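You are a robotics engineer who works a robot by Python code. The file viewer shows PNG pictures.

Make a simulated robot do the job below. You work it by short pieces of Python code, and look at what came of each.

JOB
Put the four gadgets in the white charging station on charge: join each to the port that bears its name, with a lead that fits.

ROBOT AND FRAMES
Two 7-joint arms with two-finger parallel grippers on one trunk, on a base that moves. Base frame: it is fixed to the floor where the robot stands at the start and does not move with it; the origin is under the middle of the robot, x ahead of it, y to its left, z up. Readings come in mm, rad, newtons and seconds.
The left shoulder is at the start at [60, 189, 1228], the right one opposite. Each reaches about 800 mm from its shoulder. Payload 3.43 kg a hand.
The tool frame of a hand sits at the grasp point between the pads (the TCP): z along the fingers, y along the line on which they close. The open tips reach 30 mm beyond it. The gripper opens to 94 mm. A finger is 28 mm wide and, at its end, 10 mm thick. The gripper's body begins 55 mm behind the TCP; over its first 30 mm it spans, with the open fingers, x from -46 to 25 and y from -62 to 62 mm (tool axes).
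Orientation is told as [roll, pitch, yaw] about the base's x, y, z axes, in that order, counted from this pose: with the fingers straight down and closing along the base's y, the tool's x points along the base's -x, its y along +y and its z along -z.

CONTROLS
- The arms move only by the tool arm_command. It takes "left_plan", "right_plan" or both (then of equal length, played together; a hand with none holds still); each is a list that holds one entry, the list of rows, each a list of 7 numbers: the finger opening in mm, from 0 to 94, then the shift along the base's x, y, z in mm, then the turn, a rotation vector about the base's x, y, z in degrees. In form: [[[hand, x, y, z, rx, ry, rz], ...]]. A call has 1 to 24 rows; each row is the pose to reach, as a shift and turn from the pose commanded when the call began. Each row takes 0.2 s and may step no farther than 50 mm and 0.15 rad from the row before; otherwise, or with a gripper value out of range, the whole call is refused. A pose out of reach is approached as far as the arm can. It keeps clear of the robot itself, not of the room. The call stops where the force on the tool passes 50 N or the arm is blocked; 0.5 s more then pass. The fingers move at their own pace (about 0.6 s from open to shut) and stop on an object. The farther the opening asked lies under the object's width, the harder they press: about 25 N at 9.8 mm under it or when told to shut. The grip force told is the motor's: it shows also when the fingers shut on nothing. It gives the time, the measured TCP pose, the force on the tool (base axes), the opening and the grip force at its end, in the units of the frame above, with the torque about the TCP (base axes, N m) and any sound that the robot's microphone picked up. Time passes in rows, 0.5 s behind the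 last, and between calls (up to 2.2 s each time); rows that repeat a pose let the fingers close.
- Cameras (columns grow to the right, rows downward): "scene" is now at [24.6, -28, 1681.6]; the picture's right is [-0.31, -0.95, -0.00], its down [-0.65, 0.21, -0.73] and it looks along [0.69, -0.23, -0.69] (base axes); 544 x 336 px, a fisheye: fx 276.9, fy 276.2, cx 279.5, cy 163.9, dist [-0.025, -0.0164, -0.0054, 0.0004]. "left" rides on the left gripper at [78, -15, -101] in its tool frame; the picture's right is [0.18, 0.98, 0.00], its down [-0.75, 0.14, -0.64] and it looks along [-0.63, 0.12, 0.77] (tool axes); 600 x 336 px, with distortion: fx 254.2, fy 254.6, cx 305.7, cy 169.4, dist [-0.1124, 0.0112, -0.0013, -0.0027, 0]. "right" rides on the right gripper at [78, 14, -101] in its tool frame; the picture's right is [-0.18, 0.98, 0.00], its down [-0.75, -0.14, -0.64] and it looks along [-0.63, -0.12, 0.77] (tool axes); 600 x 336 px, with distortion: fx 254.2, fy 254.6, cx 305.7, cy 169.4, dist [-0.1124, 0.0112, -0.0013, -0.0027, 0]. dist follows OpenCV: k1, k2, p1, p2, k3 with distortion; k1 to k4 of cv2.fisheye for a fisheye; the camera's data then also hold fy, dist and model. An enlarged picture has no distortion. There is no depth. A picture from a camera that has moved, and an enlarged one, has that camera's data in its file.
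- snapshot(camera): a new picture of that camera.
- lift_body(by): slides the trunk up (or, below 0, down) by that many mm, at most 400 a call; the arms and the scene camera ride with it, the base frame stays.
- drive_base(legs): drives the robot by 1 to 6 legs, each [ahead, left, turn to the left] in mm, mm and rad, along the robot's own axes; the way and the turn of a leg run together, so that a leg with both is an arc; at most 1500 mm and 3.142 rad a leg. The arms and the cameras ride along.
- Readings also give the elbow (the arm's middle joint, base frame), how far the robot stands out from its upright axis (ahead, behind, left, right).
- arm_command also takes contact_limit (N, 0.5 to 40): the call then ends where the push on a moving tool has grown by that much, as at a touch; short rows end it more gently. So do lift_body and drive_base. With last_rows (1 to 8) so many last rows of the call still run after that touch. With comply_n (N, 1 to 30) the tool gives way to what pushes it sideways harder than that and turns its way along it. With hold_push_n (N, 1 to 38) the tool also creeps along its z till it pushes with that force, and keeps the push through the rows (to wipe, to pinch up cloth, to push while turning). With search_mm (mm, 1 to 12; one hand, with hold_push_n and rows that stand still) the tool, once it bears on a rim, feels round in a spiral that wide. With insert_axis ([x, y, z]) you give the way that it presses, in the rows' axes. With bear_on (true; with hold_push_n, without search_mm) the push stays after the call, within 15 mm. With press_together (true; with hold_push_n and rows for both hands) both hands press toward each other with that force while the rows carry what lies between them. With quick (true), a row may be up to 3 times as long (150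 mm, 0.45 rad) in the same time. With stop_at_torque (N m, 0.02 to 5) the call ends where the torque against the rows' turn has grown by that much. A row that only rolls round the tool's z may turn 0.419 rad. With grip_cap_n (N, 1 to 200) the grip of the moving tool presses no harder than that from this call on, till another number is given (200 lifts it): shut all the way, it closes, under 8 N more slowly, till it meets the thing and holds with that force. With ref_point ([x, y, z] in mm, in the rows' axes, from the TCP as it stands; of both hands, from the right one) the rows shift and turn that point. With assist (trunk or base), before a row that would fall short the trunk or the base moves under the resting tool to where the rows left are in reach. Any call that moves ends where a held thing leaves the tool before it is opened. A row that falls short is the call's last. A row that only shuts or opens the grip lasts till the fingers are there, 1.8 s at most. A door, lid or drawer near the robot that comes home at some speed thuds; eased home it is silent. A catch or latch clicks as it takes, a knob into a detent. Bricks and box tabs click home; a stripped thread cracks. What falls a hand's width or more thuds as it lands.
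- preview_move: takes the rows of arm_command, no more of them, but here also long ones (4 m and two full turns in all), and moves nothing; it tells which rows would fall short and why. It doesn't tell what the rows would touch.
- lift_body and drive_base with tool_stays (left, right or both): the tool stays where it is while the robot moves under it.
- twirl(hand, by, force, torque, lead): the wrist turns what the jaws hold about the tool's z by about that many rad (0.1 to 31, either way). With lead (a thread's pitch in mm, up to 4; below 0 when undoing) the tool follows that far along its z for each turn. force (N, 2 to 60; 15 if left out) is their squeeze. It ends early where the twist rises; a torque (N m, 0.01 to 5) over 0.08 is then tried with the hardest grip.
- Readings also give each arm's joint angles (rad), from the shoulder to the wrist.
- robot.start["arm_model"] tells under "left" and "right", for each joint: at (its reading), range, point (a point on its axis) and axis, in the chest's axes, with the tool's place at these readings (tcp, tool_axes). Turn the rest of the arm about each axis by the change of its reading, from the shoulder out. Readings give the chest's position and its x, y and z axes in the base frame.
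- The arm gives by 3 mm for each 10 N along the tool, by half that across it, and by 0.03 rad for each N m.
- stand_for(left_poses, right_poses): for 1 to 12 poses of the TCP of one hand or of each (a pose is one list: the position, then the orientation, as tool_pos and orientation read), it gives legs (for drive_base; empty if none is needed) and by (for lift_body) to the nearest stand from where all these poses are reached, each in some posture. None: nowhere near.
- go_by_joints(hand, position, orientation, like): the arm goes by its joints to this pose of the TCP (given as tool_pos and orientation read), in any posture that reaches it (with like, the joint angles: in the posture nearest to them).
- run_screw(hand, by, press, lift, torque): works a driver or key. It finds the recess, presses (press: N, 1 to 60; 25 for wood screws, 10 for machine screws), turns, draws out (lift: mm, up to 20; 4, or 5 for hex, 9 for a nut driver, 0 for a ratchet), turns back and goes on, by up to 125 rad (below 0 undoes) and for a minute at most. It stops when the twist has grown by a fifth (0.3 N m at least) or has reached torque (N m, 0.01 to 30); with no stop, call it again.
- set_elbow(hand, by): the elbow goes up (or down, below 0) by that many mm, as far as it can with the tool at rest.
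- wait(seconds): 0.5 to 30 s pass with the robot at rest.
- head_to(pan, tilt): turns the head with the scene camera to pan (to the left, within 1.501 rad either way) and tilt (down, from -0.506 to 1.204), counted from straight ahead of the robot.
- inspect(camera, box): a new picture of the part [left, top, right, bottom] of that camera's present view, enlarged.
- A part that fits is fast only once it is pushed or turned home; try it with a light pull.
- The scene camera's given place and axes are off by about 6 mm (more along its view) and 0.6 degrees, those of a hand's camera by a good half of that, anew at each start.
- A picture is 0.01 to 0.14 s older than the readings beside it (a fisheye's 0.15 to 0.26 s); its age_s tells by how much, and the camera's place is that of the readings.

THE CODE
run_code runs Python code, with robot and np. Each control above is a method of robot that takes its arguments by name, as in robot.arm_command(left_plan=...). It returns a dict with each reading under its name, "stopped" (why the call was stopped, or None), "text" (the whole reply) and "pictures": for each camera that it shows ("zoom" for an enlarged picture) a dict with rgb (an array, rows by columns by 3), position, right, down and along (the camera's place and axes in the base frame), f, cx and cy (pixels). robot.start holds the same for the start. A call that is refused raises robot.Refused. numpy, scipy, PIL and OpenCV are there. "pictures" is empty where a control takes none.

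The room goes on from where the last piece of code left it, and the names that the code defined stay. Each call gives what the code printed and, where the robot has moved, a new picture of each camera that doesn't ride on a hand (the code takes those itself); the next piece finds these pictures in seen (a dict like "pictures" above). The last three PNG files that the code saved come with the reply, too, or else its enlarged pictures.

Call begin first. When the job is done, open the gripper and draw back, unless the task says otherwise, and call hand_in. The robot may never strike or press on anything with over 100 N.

Request:
begin()

```text
The code runs in /workdir/runs/start0.
clock: 0.0
left_tool_pos: [411.9, 52.5, 1133.8]
left_orientation: [0.0, 0.0, 0.0]
left_wrist_force: [0.2, -0.4, 0.0]
left_moment: [0.0, -0.04, -0.01]
left_gripper_width: 94.1
left_grasp_force: 0.1
left_joint angles: [-0.374, 0.365, 0.089, 1.89, 0.0, 0.796, 0.374]
left_elbow: [207.3, 131.1, 1503.5]
right_tool_pos: [320.6, -262.2, 1025.8]
right_orientation: [0.001, 0.001, 0.0]
right_wrist_force: [-0.3, 0.3, 0.8]
right_moment: [0.0, 0.0, 0.0]
right_gripper_width: 94.2
right_grasp_force: 0.1
right_joint angles: [0.276, 0.035, 0.754, 1.998, 0.0, 0.354, -0.276]
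right_elbow: [196.8, -230.8, 1475.9]
trunk travel left (down, up): [-800.0, 190.0]
robot x, y, heading: [-1.5, 2.2, -0.002]
stands out: [463.0, 230.0, 273.0, 325.0]
chest position: [0.4, -0.3, 1227.7]
chest axes: [[1.0, 0.0, -0.0013], [0.0, 1.0, 0.0006], [0.0013, -0.0006, 1.0]]
head pan, tilt: [-0.316, 0.757]
at 0 s; pictures: scene
```

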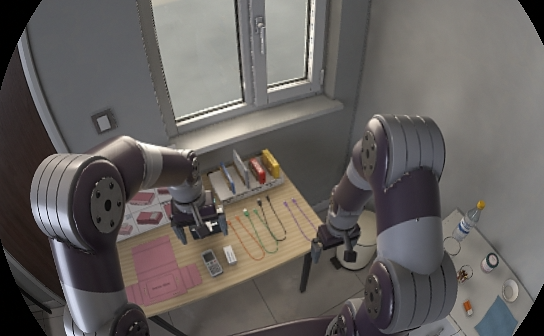

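```python
import PIL.Image as I, cv2
print({k:(v if k!='pictures' else None) for k,v in robot.start.items()})
def save(p,n):
    I.fromarray(np.asarray(p['rgb']).astype('uint8')).save(n)
r=robot.inspect(camera='scene',box=[180,130,340,290])
print(r['text']); save(r['pictures']['zoom'],'a.png')
for c in ['left','right']:
    r=robot.snapshot(camera=c); save(r['pictures'][c],c+'.png'); print({k:v for k,v in r['pictures'][c].items() if k!='rgb'})
```

```text
{'stopped': None, 'text': 'clock: 0.0\nleft_tool_pos: [411.9, 52.5, 1133.8]\nleft_orientation: [0.0, 0.0, 0.0]\nleft_wrist_force: [0.2, -0.4, 0.0]\nleft_moment: [0.0, -0.04, -0.01]\nleft_gripper_width: 94.1\nleft_grasp_force: 0.1\nleft_joint angles: [-0.374, 0.365, 0.089, 1.89, 0.0, 0.796, 0.374]\nleft_elbow: [207.3, 131.1, 1503.5]\nright_tool_pos: [320.6, -262.2, 1025.8]\nright_orientation: [0.001, 0.001, 0.0]\nright_wrist_force: [-0.3, 0.3, 0.8]\nright_moment: [0.0, 0.0, 0.0]\nright_gripper_width: 94.2\nright_grasp_force: 0.1\nright_joint angles: [0.276, 0.035, 0.754, 1.998, 0.0, 0.354, -0.276]\nright_elbow: [196.8, -230.8, 1475.9]\ntrunk travel left (down, up): [-800.0, 190.0]\nrobot x, y, heading: [-1.5, 2.2, -0.002]\nstands out: [463.0, 230.0, 273.0, 325.0]\nchest position: [0.4, -0.3, 1227.7]\nchest axes: [[1.0, 0.0, -0.0013], [0.0, 1.0, 0.0006], [0.0013, -0.0006, 1.0]]\nhead pan, tilt: [-0.316, 0.757]', 'clock': 0.0, 'left_tool_pos': [411.9, 52.5, 1133.8], 'left_orientation': [0.0, 0.0, 0.0], 'left_wrist_force': [0.2, -0.4, 0.0], 'left_moment': [0.0, -0.04, -0.01], 'left_gripper_width': 94.1, 'left_grasp_force': 0.1, 'left_joint angles': [-0.374, 0.365, 0.089, 1.89, 0.0, 0.796, 0.374], 'left_elbow': [207.3, 131.1, 1503.5], 'right_tool_pos': [320.6, -262.2, 1025.8], 'right_orientation': [0.001, 0.001, 0.0], 'right_wrist_force':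 [-0.3, 0.3, 0.8], 'right_moment': [0.0, 0.0, 0.0], 'right_gripper_width': 94.2, 'right_grasp_force': 0.1, 'right_joint angles': [0.276, 0.035, 0.754, 1.998, 0.0, 0.354, -0.276], 'right_elbow': [196.8, -230.8, 1475.9], 'trunk travel left (down, up)': [-800.0, 190.0], 'robot x, y, heading': [-1.5, 2.2, -0.002], 'stands out': [463.0, 230.0, 273.0, 325.0], 'chest position': [0.4, -0.3, 1227.7], 'chest axes': [[1.0, 0.0, -0.0013], [0.0, 1.0, 0.0006], [0.0013, -0.0006, 1.0]], 'head pan, tilt': [-0.316, 0.757], 'pictures': None, 'arm_model': {'left': {'at': [-0.37315, 0.36512, 0.08988, 1.89054, -0.00017, 0.79604, 0.37333], 'range': [[-2.25147, 2.25147], [-0.31416, 2.70526], [-0.45379, 1.65806], [0.03491, 2.56563], [-2.86234, 2.86234], [-2.00713, 0.95993], [-3.00197, 3.00197]], 'point': [[58.5, 189.5, -99.6], [58.4, 189.6, 0.4], [111.0, 169.0, 148.7], [204.8, 132.3, 276.3], [285.0, 100.8, 240.6], [407.6, 52.8, 112.2], [407.7, 52.8, 42.2]], 'axis': [[-0.0013, 0.0006, 1.0], [0.3646, 0.9312, -0.0001], [0.3646, 0.9312, -0.0001], [0.3646, 0.9312, -0.0001], [-0.6664, 0.261, 0.6985], [0.3647, 0.9311, 0.0], [-0.0014, 0.0005, 1.0]], 'slides': [False, False, False, False, False, False, False], 'tcp': [407.9, 52.7, -92.8], 'tool_axes': [[-1.0, 0.0001, -0.0014], [0.0001, 1.0, -0.0005], [0.0014, -0.0005, -1.0]]}, 'right': {'at': [0.27576, 0.03403, 0.75398, 1.99893, -0.00017, 0.35448, -0.27559], 'range': [[-2.25147, 2.25147], [-0.31416, 2.70526], [-0.45379, 1.65806], [0.03491, 2.56563], [-2.86234, 2.86234], [-2.00713, 0.95993], [-3.00197, 3.00197]], 'point': [[58.5, -188.2, -99.4], [58.4, -188.1, 0.6], [63.4, -189.5, 159.3], [195.1, -226.7, 246.8], [255.4, -243.8, 177.8], [317.1, -261.3, 5.4], [317.2, -261.3, -64.6]], 'axis': [[0.0013, -0.0006, -1.0], [0.2722, 0.9622, -0.0002], [0.2722, 0.9622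, -0.0002], [0.2722, 0.9622, -0.0002], [0.3352, -0.095, -0.9373], [0.2721, 0.9623, -0.0003], [0.0013, -0.0007, -1.0]], 'slides': [False, False, False, False, False, False, False], 'tcp': [317.3, -261.4, -199.6], 'tool_axes': [[-1.0, -0.0001, -0.0013], [-0.0001, 1.0, -0.0007], [0.0013, -0.0007, -1.0]]}}}
3.01 times; it has an f, cx and cy of its own
{'position': array([ 332.6,   36.6, 1233.4]), 'right': array([-0.1851,  0.9827,  0.0023]), 'down': array([0.7547, 0.1407, 0.6409]), 'along': array([ 0.6294,  0.1204, -0.7677]), 'f': 254.2, 'cx': 305.7, 'cy': 169.4, 'fy': 254.6, 'dist': array([-0.1124,  0.0112, -0.0013, -0.0027,  0.    ]), 'model': 'radial', 'age_s': 0.027}
{'position': array([ 243. , -249. , 1127.8]), 'right': array([ 1.832e-01,  9.831e-01, -3.000e-04]), 'down': array([ 0.755 , -0.1406,  0.6405]), 'along': array([ 0.6296, -0.1176, -0.7679]), 'f': 254.2, 'cx': 305.7, 'cy': 169.4, 'fy': 254.6, 'dist': array([-0.1124,  0.0112, -0.0013, -0.0027,  0.    ]), 'model': 'radial', 'age_s': 0.03}
at 0 s; pictures: a.png, left.png, right.png
```

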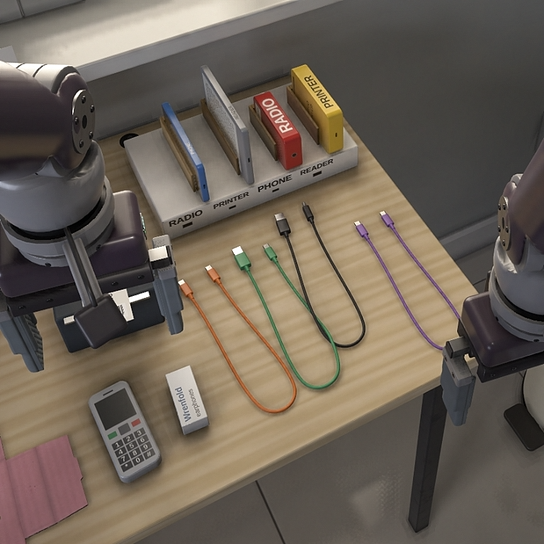

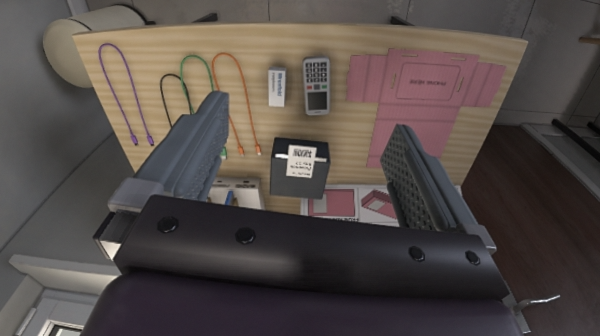

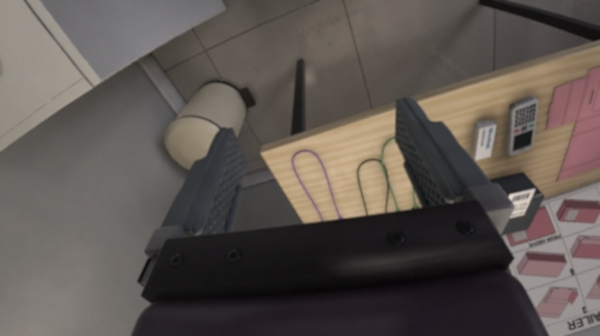

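```python
r=robot.inspect(camera='scene',box=[210,145,295,205]); print(r['text']); save(r['pictures']['zoom'],'a.png'); za=r['pictures']['zoom']
print({k:v for k,v in za.items() if k!='rgb'}, za['rgb'].shape)
r=robot.inspect(camera='scene',box=[225,185,305,235]); print(r['text']); save(r['pictures']['zoom'],'b.png'); zb=r['pictures']['zoom']
print({k:v for k,v in zb.items() if k!='rgb'})
print({k:v for k,v in robot.start['pictures']['scene'].items() if k!='rgb'})
```

```text
6.22 times; it has an f, cx and cy of its own
{'position': array([  24.6,  -28. , 1681.6]), 'right': array([-3.115e-01, -9.502e-01, -2.000e-04]), 'down': array([-0.6543,  0.2146, -0.7252]), 'along': array([ 0.6891, -0.2258, -0.6886]), 'f': 1723.0, 'cx': 446.3, 'cy': 200.0, 'age_s': 0.197} (544, 544, 3)
6.56 times; it has an f, cx and cy of its own
{'position': array([  24.6,  -28. , 1681.6]), 'right': array([-3.115e-01, -9.502e-01, -2.000e-04]), 'down': array([-0.6543,  0.2146, -0.7252]), 'along': array([ 0.6891, -0.2258, -0.6886]), 'f': 1817.4, 'cx': 371.5, 'cy': -40.8, 'age_s': 0.197}
{'position': array([  24.6,  -28. , 1681.6]), 'right': array([-3.115e-01, -9.502e-01, -2.000e-04]), 'down': array([-0.6543,  0.2146, -0.7252]), 'along': array([ 0.6891, -0.2258, -0.6886]), 'f': 276.9, 'cx': 279.5, 'cy': 163.9, 'fy': 276.2, 'dist': array([-0.025 , -0.0164, -0.0054,  0.0004]), 'model': 'fisheye', 'age_s': 0.197}
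at 0 s; pictures: a.png, b.png
```

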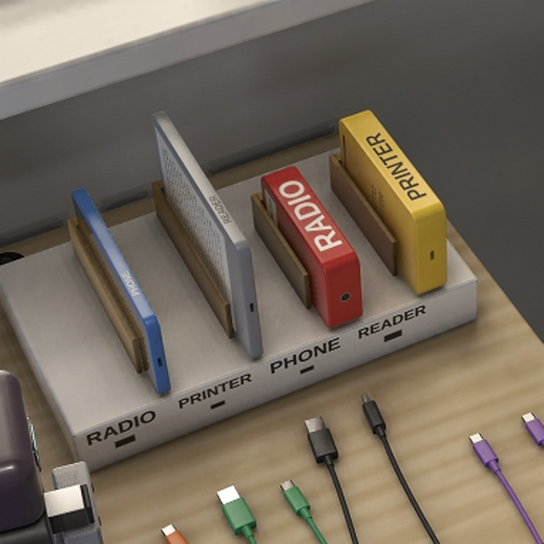

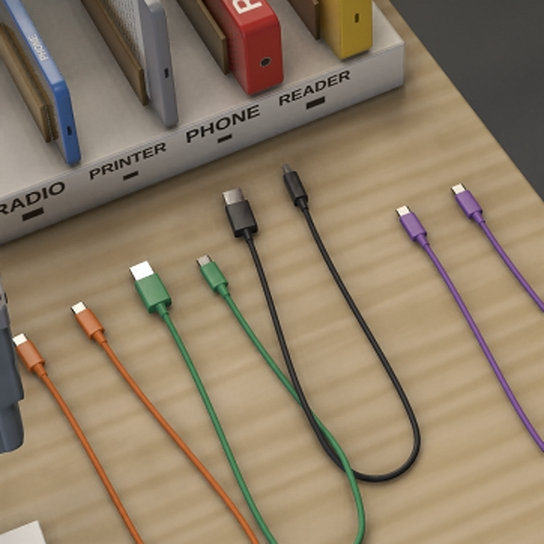

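```python
from scipy.spatial.transform import Rotation as Rot
from scipy.optimize import least_squares
np.set_printoptions(precision=2,suppress=True,linewidth=160)
def ray(p,u,v):
    f=p['f']; fy=p.get('fy',f)
    K=np.array([[f,0,p['cx']],[0,fy,p['cy']],[0,0,1.]])
    pt=np.array([[[u,v]]],float)
    if p.get('model')=='fisheye': x,y=cv2.fisheye.undistortPoints(pt,K,np.array(p['dist'],float)).ravel()
    elif p.get('model')=='radial': x,y=cv2.undistortPointsIter(pt,K,np.array(p['dist'],float),None,None,(3,100,1e-9)).ravel()
    else: x,y=(u-p['cx'])/f,(v-p['cy'])/fy
    d=x*np.array(p['right'])+y*np.array(p['down'])+np.array(p['along'])
    return np.array(p['position'],float),d/np.linalg.norm(d)
def onz(p,u,v,z):
    o,d=ray(p,u,v); return o+d*(z-o[2])/d[2]
def tri(rays):
    A=np.zeros((3,3));b=np.zeros(3)
    for o,d in rays:
        M=np.eye(3)-np.outer(d,d);A+=M;b+=M@o
    X=np.linalg.solve(A,b)
    return X,[np.linalg.norm(np.cross(X-o,d)) for o,d in rays]
def proj(p,X):
    q=np.array(X,float)-p['position']; c=np.array([q@p['right'],q@p['down'],q@p['along']])
    f=p['f']; fy=p.get('fy',f);K=np.array([[f,0,p['cx']],[0,fy,p['cy']],[0,0,1.]])
    if p.get('model')=='fisheye': return cv2.fisheye.projectPoints(c.reshape(1,1,3),np.zeros(3),np.zeros(3),K,np.array(p['dist'],float))[0].ravel()
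    if p.get('model')=='radial': return cv2.projectPoints(c.reshape(1,1,3),np.zeros(3),np.zeros(3),K,np.array(p['dist'],float))[0].ravel()
    return np.array([f*c[0]/c[2]+p['cx'],fy*c[1]/c[2]+p['cy']])
pl=robot.snapshot(camera='left')['pictures']['left']
print(tri([ray(zb,405,213),ray(pl,151,145)]))
print(tri([ray(zb,459,190),ray(pl,136,145)]))
print(tri([ray(zb,20,340),ray(pl,259,153)]))
r=robot.inspect(camera='left',box=[90,30,290,230]); save(r['pictures']['zoom'],'a.png');zl=r['pictures']['zoom']
```

```text
(array([ 760.63, -292.85,  701.12]), [np.float64(0.9666253449389935), np.float64(0.9666253449389115)])
(array([ 767.37, -334.61,  701.88]), [np.float64(0.8895045955630475), np.float64(0.8895045955629853)])
(array([859.99, -23.64, 536.88]), [np.float64(1.2985689000667031), np.float64(1.2985689000664078)])
at 0 s; pictures: a.png
```

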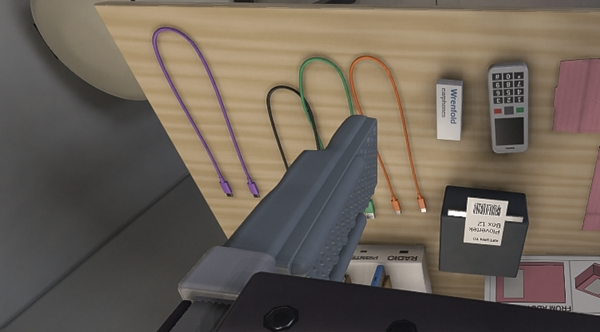

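```python
pr=robot.snapshot(camera='right')['pictures']['right']
r=robot.inspect(camera='right',box=[240,70,540,238]); save(r['pictures']['zoom'],'a.png');zr=r['pictures']['zoom']
r=robot.inspect(camera='left',box=[60,10,360,178]); save(r['pictures']['zoom'],'b.png');zl=r['pictures']['zoom']
r=robot.inspect(camera='scene',box=[180,180,340,300]); save(r['pictures']['zoom'],'c.png');zs=r['pictures']['zoom']
```

```text
at 0 s; pictures: a.png, b.png, c.png
```

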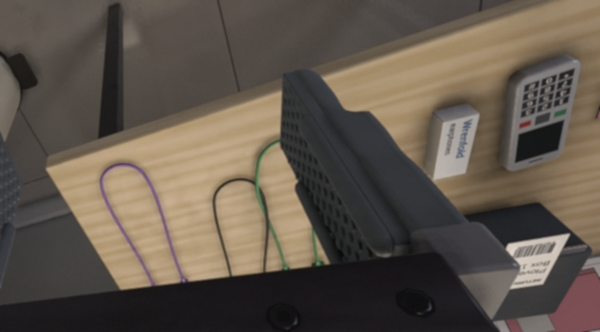

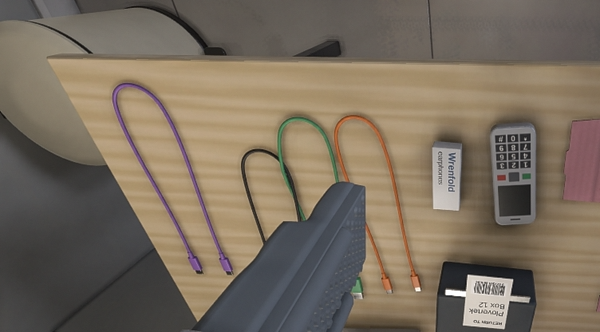

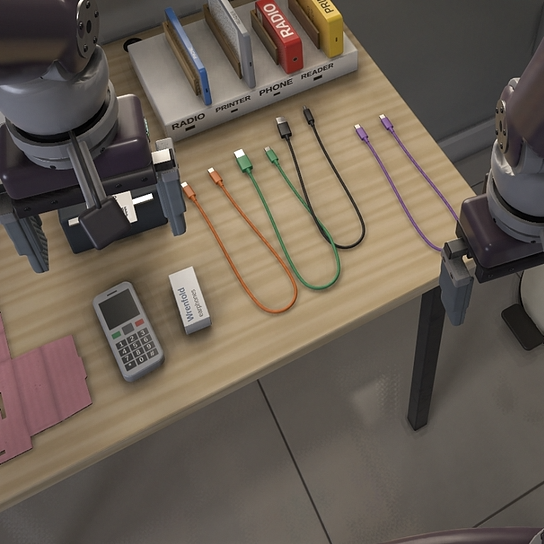

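```python
print(tri([ray(zr,47,168),ray(zl,48,58)]))
print(tri([ray(zr,526,123),ray(zl,501,178),ray(zs,141,323)]))
print(tri([ray(zr,184,281),ray(zl,223,258),ray(zs,367,143)]))
for z in [700,720,750]:
  print(z,[onz(zs,*q,z) for q in [(166,139),(357,72),(130,45),(188,188),(390,125),(280,312),(0,505),(430,283)]])
```

```text
(array([ 483.45, -371.64,  766.59]), [np.float64(4.108514233014664), np.float64(4.108514233014605)])
(array([505.73,  66.36, 787.57]), [np.float64(1.5612608516585764), np.float64(10.908040059967936), np.float64(11.380133970801944)])
(array([ 681.36, -260.87,  771.4 ]), [np.float64(7.741214114502892), np.float64(9.83510882830561), np.float64(16.592767383363174)])
700 [array([828.75, -13.05, 700.  ]), array([ 867.73, -328.4 ,  700.  ]), array([1043.48,   12.12,  700.  ]), array([732.18, -28.57, 700.  ]), array([ 749.21, -340.89,  700.  ]), array([ 512.82, -104.89,  700.  ]), array([397.06, 234.38, 700.  ]), array([ 490.48, -299.03,  700.  ])]
720 [array([812.37, -13.36, 720.  ]), array([ 850.55, -322.28,  720.  ]), array([1022.72,   11.31,  720.  ]), array([717.76, -28.56, 720.  ]), array([ 734.44, -334.52,  720.  ]), array([ 502.87, -103.32,  720.  ]), array([389.47, 229.03, 720.  ]), array([ 480.99, -293.51,  720.  ])]
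750 [array([787.79, -13.81, 750.  ]), array([ 824.78, -313.1 ,  750.  ]), array([991.58,  10.08, 750.  ]), array([696.14, -28.54, 750.  ]), array([ 712.3 , -324.95,  750.  ]), array([ 487.95, -100.97,  750.  ]), array([378.09, 221.01, 750.  ]), array([ 466.75, -285.23,  750.  ])]
at 0 s; pictures: none, as the robot has not moved
```

```python
r=robot.head_to(pan=-1.0,tilt=1.0); print(r['text']); 
p1=robot.snapshot(camera='scene')['pictures']['scene']; save(p1,'a.png')
r=robot.head_to(pan=0,tilt=1.2)
p2=robot.snapshot(camera='scene')['pictures']['scene']; save(p2,'b.png')
p0=robot.start['pictures']['scene']
for z in [600,750,900]: print(z,onz(p0,456,208,z),onz(p0,440,230,z))
```

```text
clock: 1.5
left_tool_pos: [412.1, 52.1, 1134.1]
left_orientation: [0.002, 0.0, 0.0]
left_wrist_force: [-1.2, -0.5, -0.5]
left_moment: [-0.02, -0.02, -0.03]
left_gripper_width: 94.1
left_grasp_force: 0.0
left_joint angles: [-0.374, 0.367, 0.089, 1.888, 0.0, 0.799, 0.374]
left_elbow: [209.6, 129.5, 1501.2]
right_tool_pos: [320.6, -262.5, 1026.0]
right_orientation: [0.003, 0.001, 0.0]
right_wrist_force: [0.2, 0.3, -0.5]
right_moment: [-0.03, 0.0, 0.06]
right_gripper_width: 94.2
right_grasp_force: 0.1
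right_joint angles: [0.278, 0.035, 0.754, 1.998, 0.0, 0.356, -0.278]
right_elbow: [196.8, -230.8, 1475.9]
trunk travel left (down, up): [-800.0, 190.0]
robot x, y, heading: [-1.5, 2.2, -0.002]
stands out: [463.0, 230.0, 273.0, 325.0]
chest position: [0.2, -0.3, 1227.7]
chest axes: [[1.0, 0.0, -0.0012], [0.0, 1.0, 0.0006], [0.0012, -0.0006, 1.0]]
head pan, tilt: [-1.0, 1.0]
600 [  450.71 -1218.07   600.  ] [  379.09 -1013.01   600.  ]
750 [  391.61 -1053.03   750.  ] [ 329.93 -876.4   750.  ]
900 [ 332.52 -887.99  900.  ] [ 280.77 -739.8   900.  ]
at 3 s; pictures: scene, a.png, b.png
```

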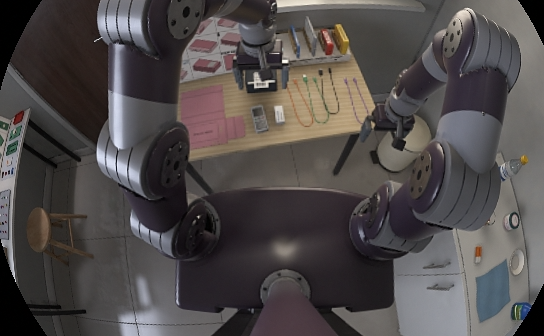

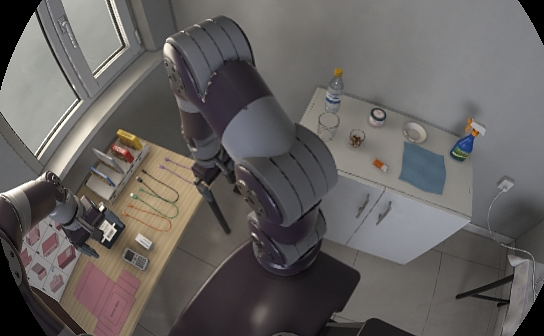

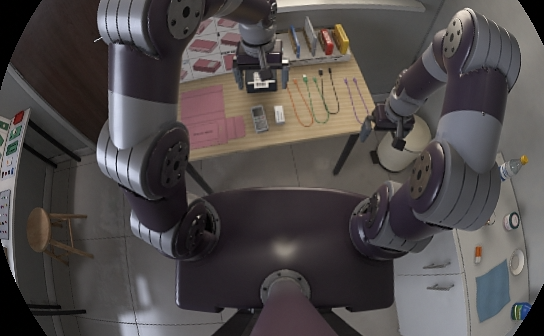

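```python
print('cab floor',onz(p1,404,264,0),onz(p1,347,245,0), 'leg',onz(p2,336,173,0),onz(p1,228,232,0),'leftleg',onz(p2,211,192,0))
for z in [750,850,900]: print(z,onz(p1,470,216,z),onz(p1,340,170,z))
print(tri([ray(p0,456,208),ray(p1,318,87)]))
print('bin',onz(p2,375,158,0),onz(p2,395,172,0))
print([onz(p2,*q,765) for q in [(190,157),(360,127)]])
```

```text
cab floor [-535.28 -745.21   -0.  ] [-129.87 -676.76    0.  ] leg [ 572.91 -363.26    0.  ] [ 551.71 -348.85    0.  ] leftleg [447.57 430.3    0.  ]
750 [-526.03 -768.89  750.  ] [  80.5  -658.23  750.  ]
850 [-470.42 -691.43  850.  ] [  69.62 -592.9   850.  ]
900 [-442.62 -652.7   900.  ] [  64.17 -560.23  900.  ]
(array([  424.47, -1147.24,   657.46]), [np.float64(5.509226167491645), np.float64(5.509226167491886)])
bin [ 677.34 -644.71    0.  ] [ 575.62 -779.97    0.  ]
[array([368.86, 320.23, 765.  ]), array([ 489.27, -304.16,  765.  ])]
at 3 s; pictures: none, as the robot has not moved
```

```python
r=robot.drive_base(legs=[[0,0,0.187],[120,-190,0]]); print(r['text'])
r=robot.head_to(pan=-0.15,tilt=0.95); print(r['text'])
```

```text
clock: 6.0
left_tool_pos: [548.8, -38.1, 1131.9]
left_orientation: [0.004, 0.004, 0.186]
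left_wrist_force: [0.8, -0.8, 0.3]
left_moment: [0.03, 0.01, 0.0]
left_gripper_width: 94.1
left_grasp_force: 0.0
left_joint angles: [-0.374, 0.368, 0.089, 1.888, 0.0, 0.799, 0.374]
left_elbow: [331.7, 2.8, 1504.4]
right_tool_pos: [516.7, -362.6, 1026.1]
right_orientation: [0.001, 0.003, 0.188]
right_wrist_force: [0.0, -0.7, -0.7]
right_moment: [0.0, 0.04, -0.01]
right_gripper_width: 94.2
right_grasp_force: 0.0
right_joint angles: [0.278, 0.037, 0.752, 1.997, 0.002, 0.358, -0.278]
right_elbow: [389.9, -351.2, 1473.8]
trunk travel left (down, up): [-800.0, 190.0]
robot x, y, heading: [154.1, -166.1, 0.186]
stands out: [464.0, 262.0, 272.0, 326.0]
chest position: [154.7, -165.8, 1227.1]
chest axes: [[0.9827, 0.1849, -0.002], [-0.1849, 0.9827, 0.0017], [0.0023, -0.0013, 1.0]]
head pan, tilt: [-0.003, 1.201]
clock: 7.2
left_tool_pos: [546.0, -36.6, 1132.8]
left_orientation: [0.002, 0.002, 0.186]
left_wrist_force: [-1.0, 0.9, 0.0]
left_moment: [0.02, 0.0, 0.0]
left_gripper_width: 94.1
left_grasp_force: 0.1
left_joint angles: [-0.374, 0.367, 0.089, 1.888, 0.0, 0.798, 0.374]
left_elbow: [331.7, 4.7, 1505.9]
right_tool_pos: [515.8, -362.6, 1024.7]
right_orientation: [0.001, 0.003, 0.188]
right_wrist_force: [0.6, -0.2, -0.2]
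right_moment: [-0.03, -0.03, 0.02]
right_gripper_width: 94.2
right_grasp_force: 0.0
right_joint angles: [0.276, 0.037, 0.752, 1.997, 0.0, 0.358, -0.278]
right_elbow: [389.9, -351.2, 1473.8]
trunk travel left (down, up): [-800.0, 190.0]
robot x, y, heading: [154.0, -166.0, 0.186]
stands out: [463.0, 262.0, 273.0, 325.0]
chest position: [154.0, -164.7, 1228.0]
chest axes: [[0.9827, 0.185, -0.0013], [-0.185, 0.9827, 0.0006], [0.0014, -0.0004, 1.0]]
head pan, tilt: [-0.15, 0.951]
at 7 s; pictures: scene
```

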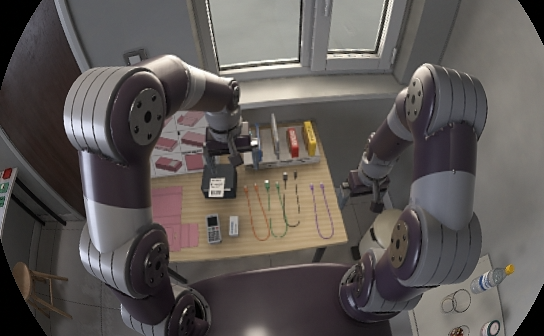

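```python
import pickle,time
R0=np.diag([-1.,1,-1])
H=0.186
def Rz(a): return Rot.from_euler('z',a).as_matrix()
def Ry(a): return Rot.from_euler('y',a).as_matrix()
def Rx(a): return Rot.from_euler('x',a).as_matrix()
RW=Rz(H)
def B(w): return RW@np.array(w,float)      # work -> base
def W(b): return RW.T@np.array(b,float)
last={'r':r}
grip={'left':94,'right':94}
def pose(h,r=None):
    r=r or last['r']
    return np.array(r[h+'_tool_pos'],float), Rot.from_euler('xyz',r[h+'_orientation']).as_matrix()@R0
def ori(R): return list(Rot.from_matrix(R@R0.T).as_euler('xyz'))
d2r=np.pi/180
def RT(pitch=0,yaw=0,roll=0,flip=False):
    # tool orientation: fingers tilted forward by pitch, then rolled about work x, then yawed (deg)
    R=R0@(Rz(np.pi) if flip else np.eye(3))
    return RW@Rz(yaw*d2r)@Rx(roll*d2r)@Ry(-pitch*d2r)@R
def rows_to(h,p,R,g=None,step=35,astep=0.11,n=None,hold=0):
    p0,Rc=pose(h); dp=np.array(p)-p0; rv=Rot.from_matrix(R@Rc.T).as_rotvec()
    n=n or max(1,int(np.ceil(np.linalg.norm(dp)/step)),int(np.ceil(np.linalg.norm(rv)/astep)))
    g=grip[h] if g is None else g
    rows=[[float(g)]+list(map(float,dp*k/n))+list(map(float,rv*k/n/d2r)) for k in range(1,n+1)]
    return rows+[rows[-1]]*hold
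def brief(r,h):
    p,R=pose(h,r); e=Rot.from_matrix(RW.T@R@R0.T).as_euler('xyz')/d2r
    print(h,'W',W(p),'rpy',e,'F',W(r[h+'_wrist_force']),'w',r[h+'_gripper_width'],'gf',r[h+'_grasp_force'],'stop',r['stopped'])
    for l in r['text'].split('\n'):
        if not any(l.startswith(k) for k in ['clock','left_','right_','trunk travel','robot x','stands','chest','head pan']): print('   >',l)
def cmd(h,rows,**kw):
    r=robot.arm_command(**{h+'_plan':[rows]},**kw); last['r']=r; grip[h]=rows[-1][0]; return r
def move(h,p,R=None,g=None,quiet=False,step=35,astep=0.11,hold=0,n=None,**kw):
    if R is None: R=pose(h)[1]
    while True:
        rows=rows_to(h,p,R,g,step,astep,n,hold)
        r=cmd(h,rows[:24],**kw)
        if len(rows)<=24 or r['stopped']: break
    if not quiet: brief(r,h)
    return r
def prev(h,p,R):
    rows=rows_to(h,p,R,n=6); r=robot.preview_move(**{h+'_plan':[rows]}); print(r['text'])
def snap(c):
    return robot.snapshot(camera=c)['pictures'][c]
def zoom(c,box,name=None):
    p=robot.inspect(camera=c,box=[float(x) for x in box])['pictures']['zoom']
    if name: save(p,name)
    return p
zs=zoom('scene',[225,105,355,255],'a.png')
print(zs['rgb'].shape)
for h in ['left','right']: brief(r,h)
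prev('right',B([560,-300,930]),RT(30))
prev('right',B([600,-300,930]),RT(20,flip=True))
```

```text
(544, 544, 3)
left W [ 529.81 -136.94 1132.8 ] rpy [0.11 0.11 0.  ] F [-0.82  1.07  0.  ] w 94.1 gf 0.1 stop None
right W [ 439.85 -451.73 1024.7 ] rpy [0.06 0.17 0.11] F [ 0.55 -0.31 -0.2 ] w 94.2 gf 0.0 stop None
every row is in reach
every row is in reach
at 7 s; pictures: scene, a.png
```

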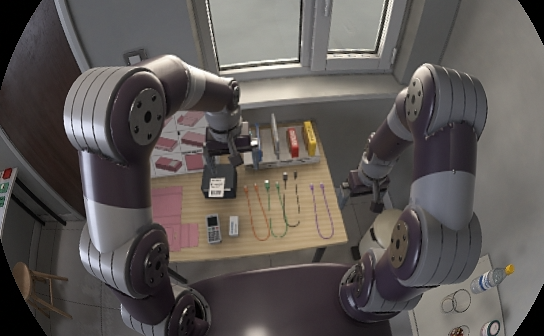

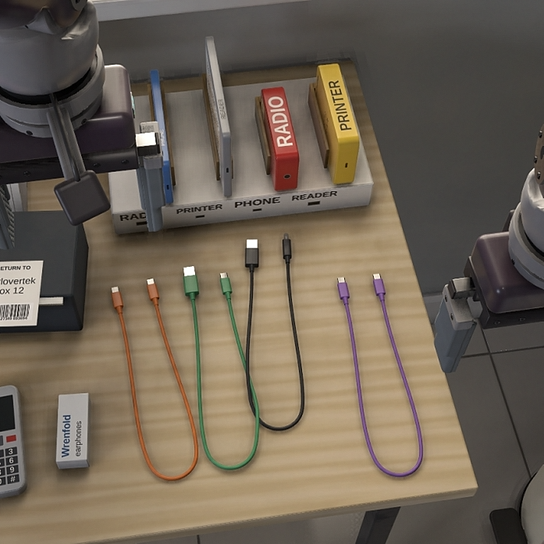

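```python
for q in [(117,297),(153,290),(190,284),(226,285),(252,256),(287,247),(343,289),(380,285),(117,234),(371,205),(477,493)]:
    print(q,W(onz(zs,*q,760)))
move('left',B([480,0,1130]),RT(0))
move('right',B([600,-290,930]),RT(20))
views=[]
def view(h,name=None):
    r=robot.snapshot(camera=h); p=r['pictures'][h]; 
    views.append((h,p,pose(h,r) if h+'_tool_pos' in r else pose(h)))
    if name: save(p,name)
    return p
p=view('right','a.png')
print(robot.snapshot(camera='right').keys())
```

```text
(117, 297) [ 676.98 -154.32  760.  ]
(153, 290) [ 679.93 -194.59  760.  ]
(190, 284) [ 681.46 -236.21  760.  ]
(226, 285) [ 674.15 -275.74  760.  ]
(252, 256) [ 707.67 -310.62  760.  ]
(287, 247) [ 713.73 -352.26  760.  ]
(343, 289) [ 649.53 -403.61  760.  ]
(380, 285) [ 648.4  -445.52  760.  ]
(117, 234) [ 760.92 -161.03  760.  ]
(371, 205) [ 757.18 -461.34  760.  ]
(477, 493) [ 405.49 -482.4   760.  ]
left W [ 480.      0.65 1130.6 ] rpy [0.11 0.11 0.  ] F [-0.02 -0.1   0.1 ] w 94.1 gf 0.0 stop None
   > left joints allow a turn about the tool's z of: [2.967, -2.967]
right W [ 599.95 -289.85  931.3 ] rpy [  0.11 -19.88  -0.11] F [-0.19 -0.47 -0.2 ] w 94.2 gf 0.1 stop None
   > right joints allow a turn about the tool's z of: [2.443, -5.934]
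dict_keys(['stopped', 'text', 'taken', 'pictures'])
at 12 s; pictures: scene, a.png
```

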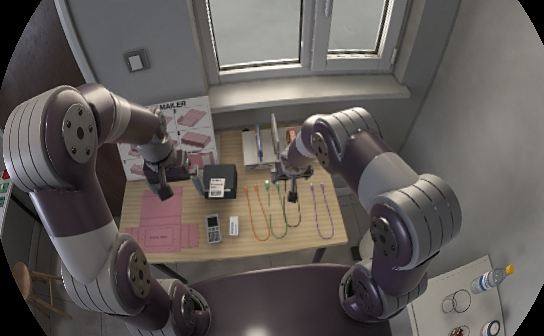

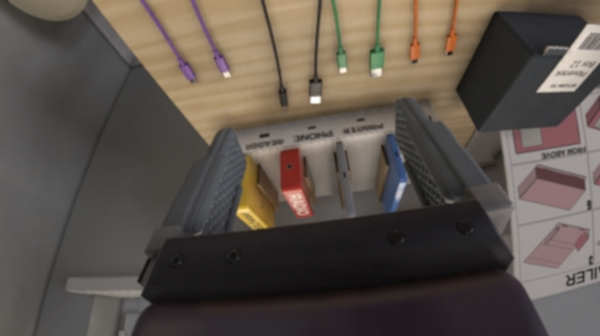

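```python
def show(p,name,rot=True):
    a=np.asarray(p['rgb']).astype('uint8'); I.fromarray(a[::-1,::-1] if rot else a).save(name)
z1=zoom('right',[260,30,470,120],'a.png')
z2=zoom('right',[230,110,420,216],'b.png')
z3=zoom('right',[160,40,260,96],'c.png')
print(z1['rgb'].shape,z1['f'],z2['f'],z3['f'])
```

```text
(332, 600, 3) 666.6 772.4 1319.0
at 12 s; pictures: a.png, b.png, c.png
```

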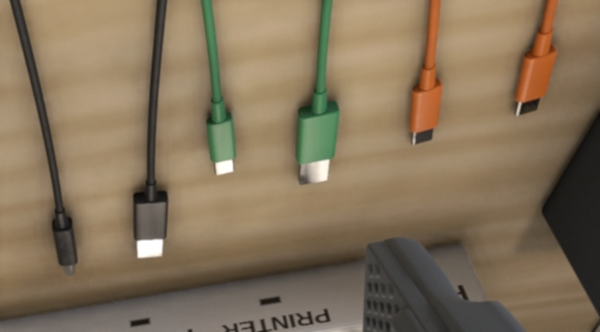

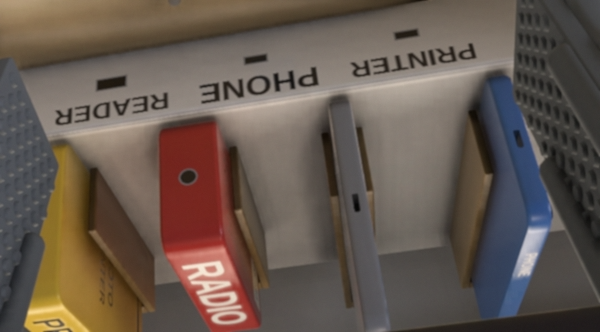

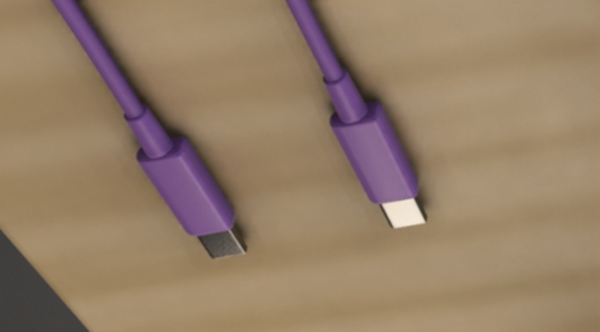

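```python
move('right',B([630,-310,850]),RT(40))
p=view('right','a.png')
z4=zoom('right',[180,50,450,200],'b.png')
```

```text
right W [ 630.7  -310.29  849.8 ] rpy [  0.17 -39.76  -0.06] F [-0.47 -0.32  0.  ] w 94.2 gf 0.0 stop None
   > right joints allow a turn about the tool's z of: [0.175, -5.934]
at 15 s; pictures: scene, a.png, b.png
```

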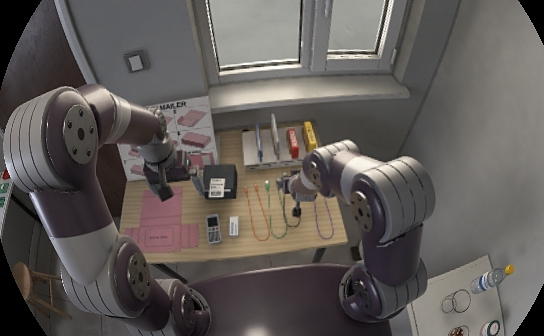

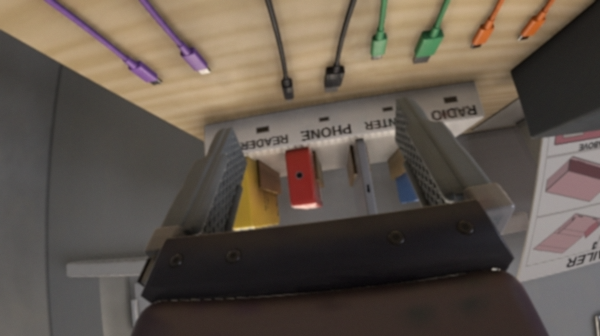

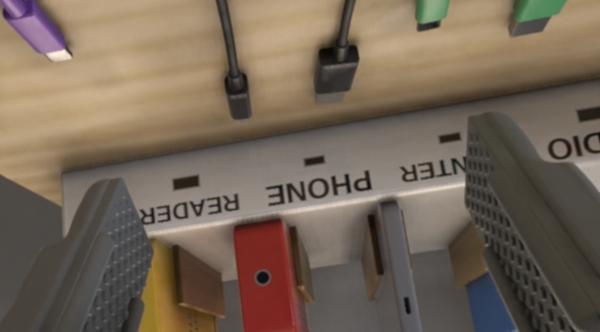

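```python
pA=views[0][1]; pB=views[1][1]
LM={}
for n,a,b in [('pREADER',(112,82),(186,183)),('pPHONE',(256,59),(314,160)),('pPRINTER',(406,34),(450,138)),('gRADIO',(188,177),(262,277)),('gREADER',(356,203),(407,305))]:
    X,e=tri([ray(z2,*a),ray(z4,*b)]); LM[n]=X; print(n,W(X),np.array(e))
X,e=tri([ray(z3,408,225),ray(z4,60,57)]); print('purple tip',W(X),np.array(e))
X,e=tri([ray(z1,150,256),ray(z4,330,101)]); print('blackA tip',W(X),np.array(e))
def zat(c,X,w=60,name=None,pic=None):
    p=pic or snap(c); u,v=proj(p,X); h=w*332/600
    return zoom(c,[u-w/2,v-h/2,u+w/2,v+h/2],name)
def sheet(ims,name,cols=2,rot=False):
    ims=[np.asarray(i['rgb'] if isinstance(i,dict) else i).astype('uint8') for i in ims]
    if rot: ims=[i[::-1,::-1] for i in ims]
    while len(ims)%cols: ims.append(np.zeros_like(ims[0]))
    I.fromarray(np.vstack([np.hstack(ims[i:i+cols]) for i in range(0,len(ims),cols)])).save(name)
zz=[zat('right',LM[n],50,pic=pB) for n in ['pREADER','pPHONE','pPRINTER','gREADER']]
print([z['f'] for z in zz])
sheet(zz,'a.png',rot=True)
```

```text
pREADER [ 751.03 -365.1   783.69] [0.68 0.68]
pPHONE [ 754.5  -300.66  781.46] [0.51 0.51]
pPRINTER [ 753.55 -235.55  782.21] [0.3 0.3]
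gRADIO [ 755.84 -333.32  835.49] [0.53 0.53]
gREADER [ 756.47 -267.81  857.98] [0.37 0.37]
purple tip [ 661.71 -380.13  765.64] [0.57 0.57]
blackA tip [ 724.29 -289.84  767.52] [0.2 0.2]
[2982.8, 2982.8, 2861.8, 2957.7]
at 15 s; pictures: a.png
```

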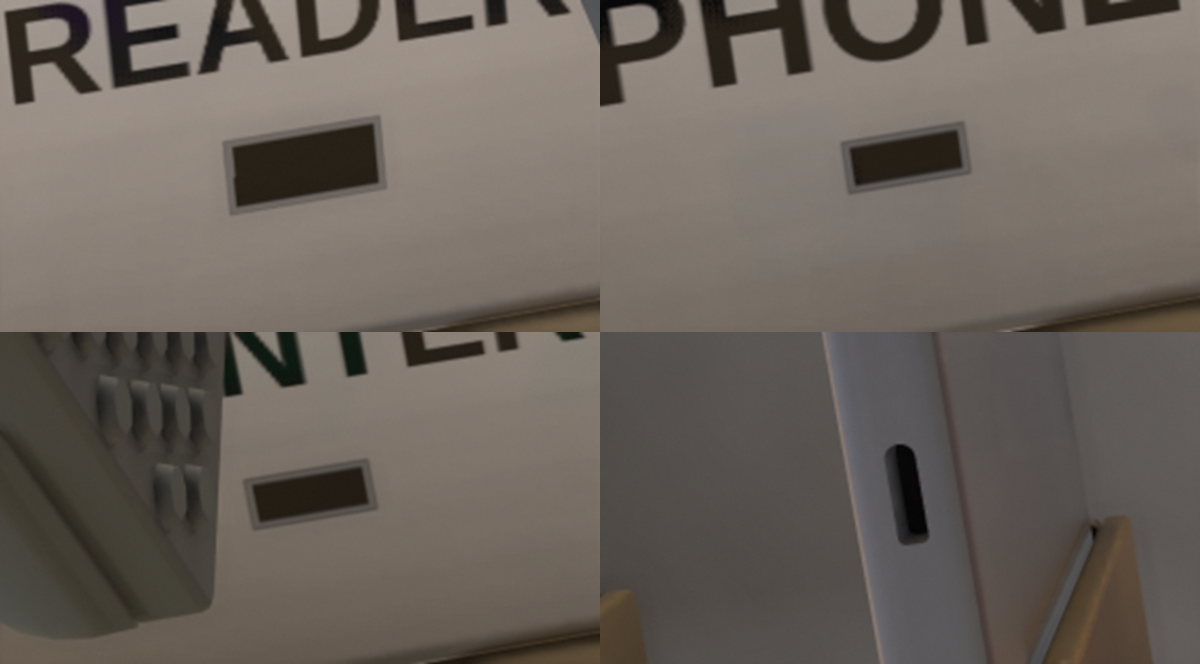

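```python
LM['pRADIO']=B([753.5,-170.5,783])
LM['gPHONE']=onz(z2,519,138,0); o,d=ray(z2,519,138); t=(756-W(o)[0])/W(d)[0]; LM['gPHONE']=o+t*d; print(W(LM['gPHONE']))
LM['gPRINTER']=B([756,-398,842])
CAMN={'left':dict(pos=np.array([78,-15,-101.])),'right':dict(pos=np.array([78,14,-101.]))}
def campose(p): return np.array(p['position'],float), np.column_stack([p['right'],p['down'],p['along']])
def blob(z,show=False):
    g=cv2.cvtColor(np.asarray(z['rgb']).astype('uint8'),cv2.COLOR_RGB2GRAY).astype(float)
    return g
obs=[]  # (cam, name, zoom picture)
def grab(c,names,w=50):
    p=snap(c); out=[]
    for n in names:
        u,v=proj(p,LM[n])
        q=LM[n]-p['position']
        if q@p['along']<0 or not(30<u<570 and 16<v<235): continue
        z=zat(c,LM[n],w,pic=p); obs.append(dict(cam=c,name=n,z=z,view=len(views),pose=pose(c))); out.append(z)
    views.append((c,p,pose(c)))
    return p,out
ALL=['pRADIO','pPRINTER','pPHONE','pREADER','gPHONE','gREADER','gRADIO','gPRINTER']
ps=[]
ps.append(grab('right',ALL)[0])
for w_,R_ in [([640,-380,870],RT(35,yaw=0)),([650,-220,880],RT(30,yaw=0)),([660,-300,880],RT(25,yaw=25)),([660,-290,880],RT(25,yaw=-25)),([690,-300,940],RT(5,yaw=0))]:
    move('right',B(w_),R_,hold=1); ps.append(grab('right',ALL)[0])
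sheet(ps,'a.png')
```

```text
[ 756.   -202.11  839.98]
right W [ 638.19 -367.25  867.  ] rpy [ -1.03 -35.81   0.29] F [-0.2   0.55 -0.5 ] w 94.2 gf 0.0 stop None
   > right hand out of reach, approached as far as the arm can: row 3 (row 3: joint 3, 5 at its end (1 is at the shoulder); short by 14.0 mm and 0.017 rad)
   > right joints allow a turn about the tool's z of: [0.175, -5.76]
right W [ 649.87 -220.28  881.  ] rpy [ -0.29 -29.85   0.  ] F [-0.24  0.35  0.3 ] w 94.2 gf 0.1 stop None
   > right joints allow a turn about the tool's z of: [1.92, -5.76]
right W [ 660.26 -299.16  880.7 ] rpy [  0.06 -24.98  24.87] F [ 0.73 -0.44  0.4 ] w 94.2 gf 0.1 stop None
   > right joints allow a turn about the tool's z of: [2.618, -5.411]
right W [ 660.82 -289.7   879.6 ] rpy [  0.   -24.92 -25.27] F [ 0.28 -0.15  0.2 ] w 94.2 gf 0.1 stop None
   > right joints allow a turn about the tool's z of: [1.745, -5.411]
right W [ 690.16 -299.8   940.1 ] rpy [ 0.11 -4.93  0.06] F [ 0.23  0.16 -0.3 ] w 94.2 gf 0.1 stop None
   > right joints allow a turn about the tool's z of: [2.793, -3.142]
at 23 s; pictures: scene, a.png
```

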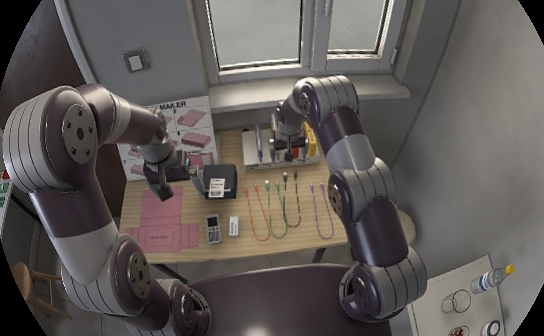

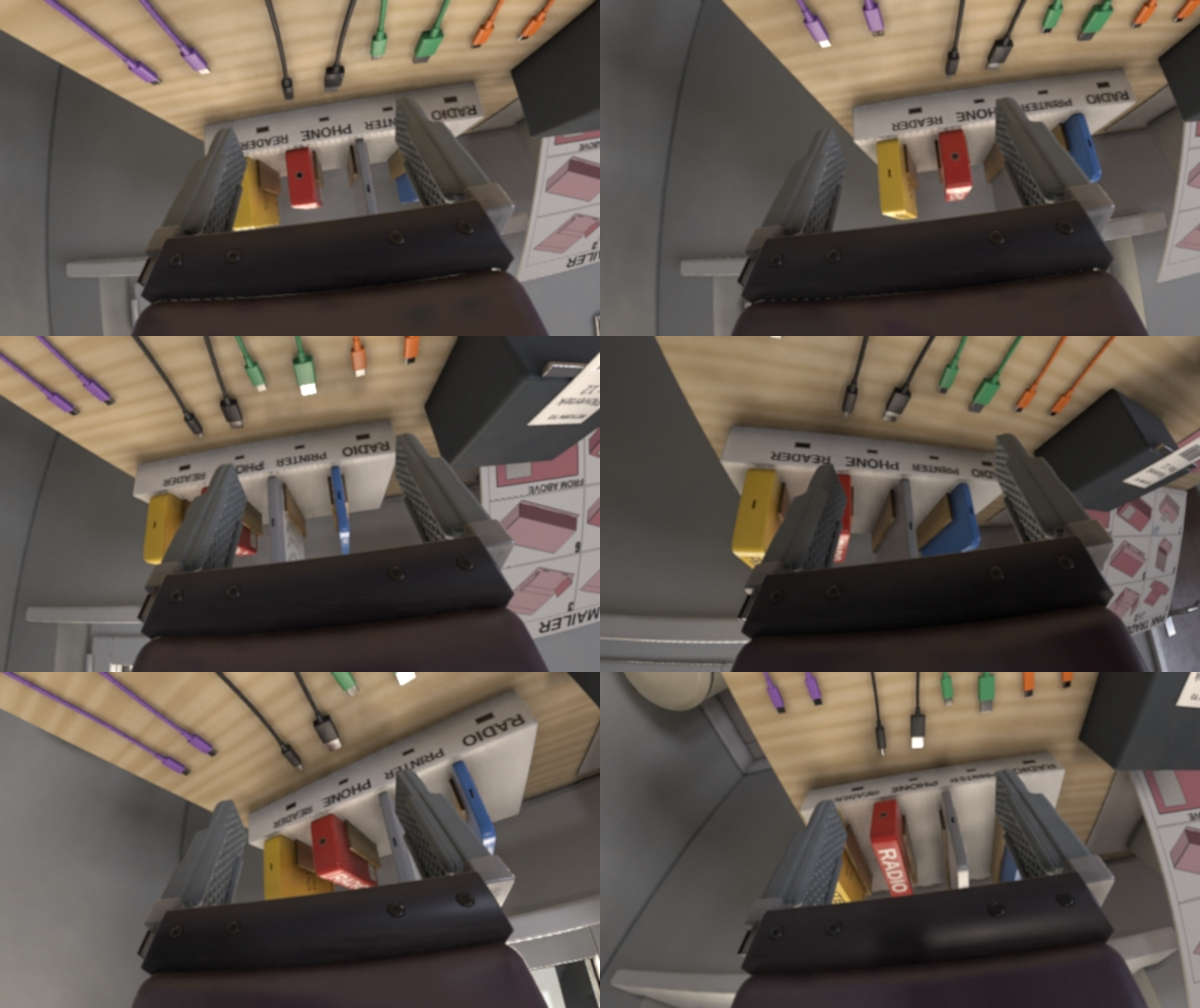

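```python
print(last['r']['right_joint angles'])
from scipy import ndimage as ndi
def detect(o):
    z=o['z']; rgb=np.asarray(z['rgb']).astype('uint8'); g=rgb.astype(float).max(axis=2)
    c=proj(z,LM[o['name']]); dist=np.linalg.norm(LM[o['name']]-z['position']); s=z['f']/dist  # px/mm
    yy,xx=np.mgrid[:g.shape[0],:g.shape[1]]
    near=(xx-c[0])**2+(yy-c[1])**2<(5*s)**2
    if near.sum()<50: return None
    gs=ndi.gaussian_filter(g,1.5); m=np.where(near,gs,999); iy,ix=np.unravel_index(m.argmin(),m.shape)
    ring=((xx-ix)**2+(yy-iy)**2<(7*s)**2)
    bg=np.percentile(gs[ring],70); th=gs[iy,ix]+0.5*(bg-gs[iy,ix])
    lab,n=ndi.label(gs<th); mask=lab==lab[iy,ix]; mask=ndi.binary_fill_holes(mask)
    area=mask.sum()/s/s
    cy,cx=ndi.center_of_mass(mask)
    o['uv']=np.array([cx,cy]); o['area']=area; o['mask']=mask
    return o
def tiles(os_,name,cols=8):
    ts=[]
    for i,o in os_:
        rgb=np.asarray(o['z']['rgb']).astype('uint8').copy()
        c=o.get('uv',proj(o['z'],LM[o['name']]))
        if 'mask' in o:
            cs,_=cv2.findContours(o['mask'].astype('uint8'),cv2.RETR_EXTERNAL,cv2.CHAIN_APPROX_NONE); cv2.drawContours(rgb,cs,-1,(0,255,0),1)
        cv2.drawMarker(rgb,(int(c[0]),int(c[1])),(255,0,0),cv2.MARKER_CROSS,10,1)
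        t=cv2.getRectSubPix(rgb,(240,240),(float(c[0]),float(c[1]))); t=cv2.resize(t,(160,160),interpolation=cv2.INTER_AREA)
        cv2.putText(t,f"{i} {o['name']}",(2,12),cv2.FONT_HERSHEY_SIMPLEX,0.45,(255,255,0),1); ts.append(t)
    sheet(ts,name,cols)
for o in obs: detect(o)
tiles(list(enumerate(obs)),'a.png')
```

```text
[-0.157, 1.234, -0.229, 1.471, -0.023, 0.579, 0.171]
at 23 s; pictures: a.png
```

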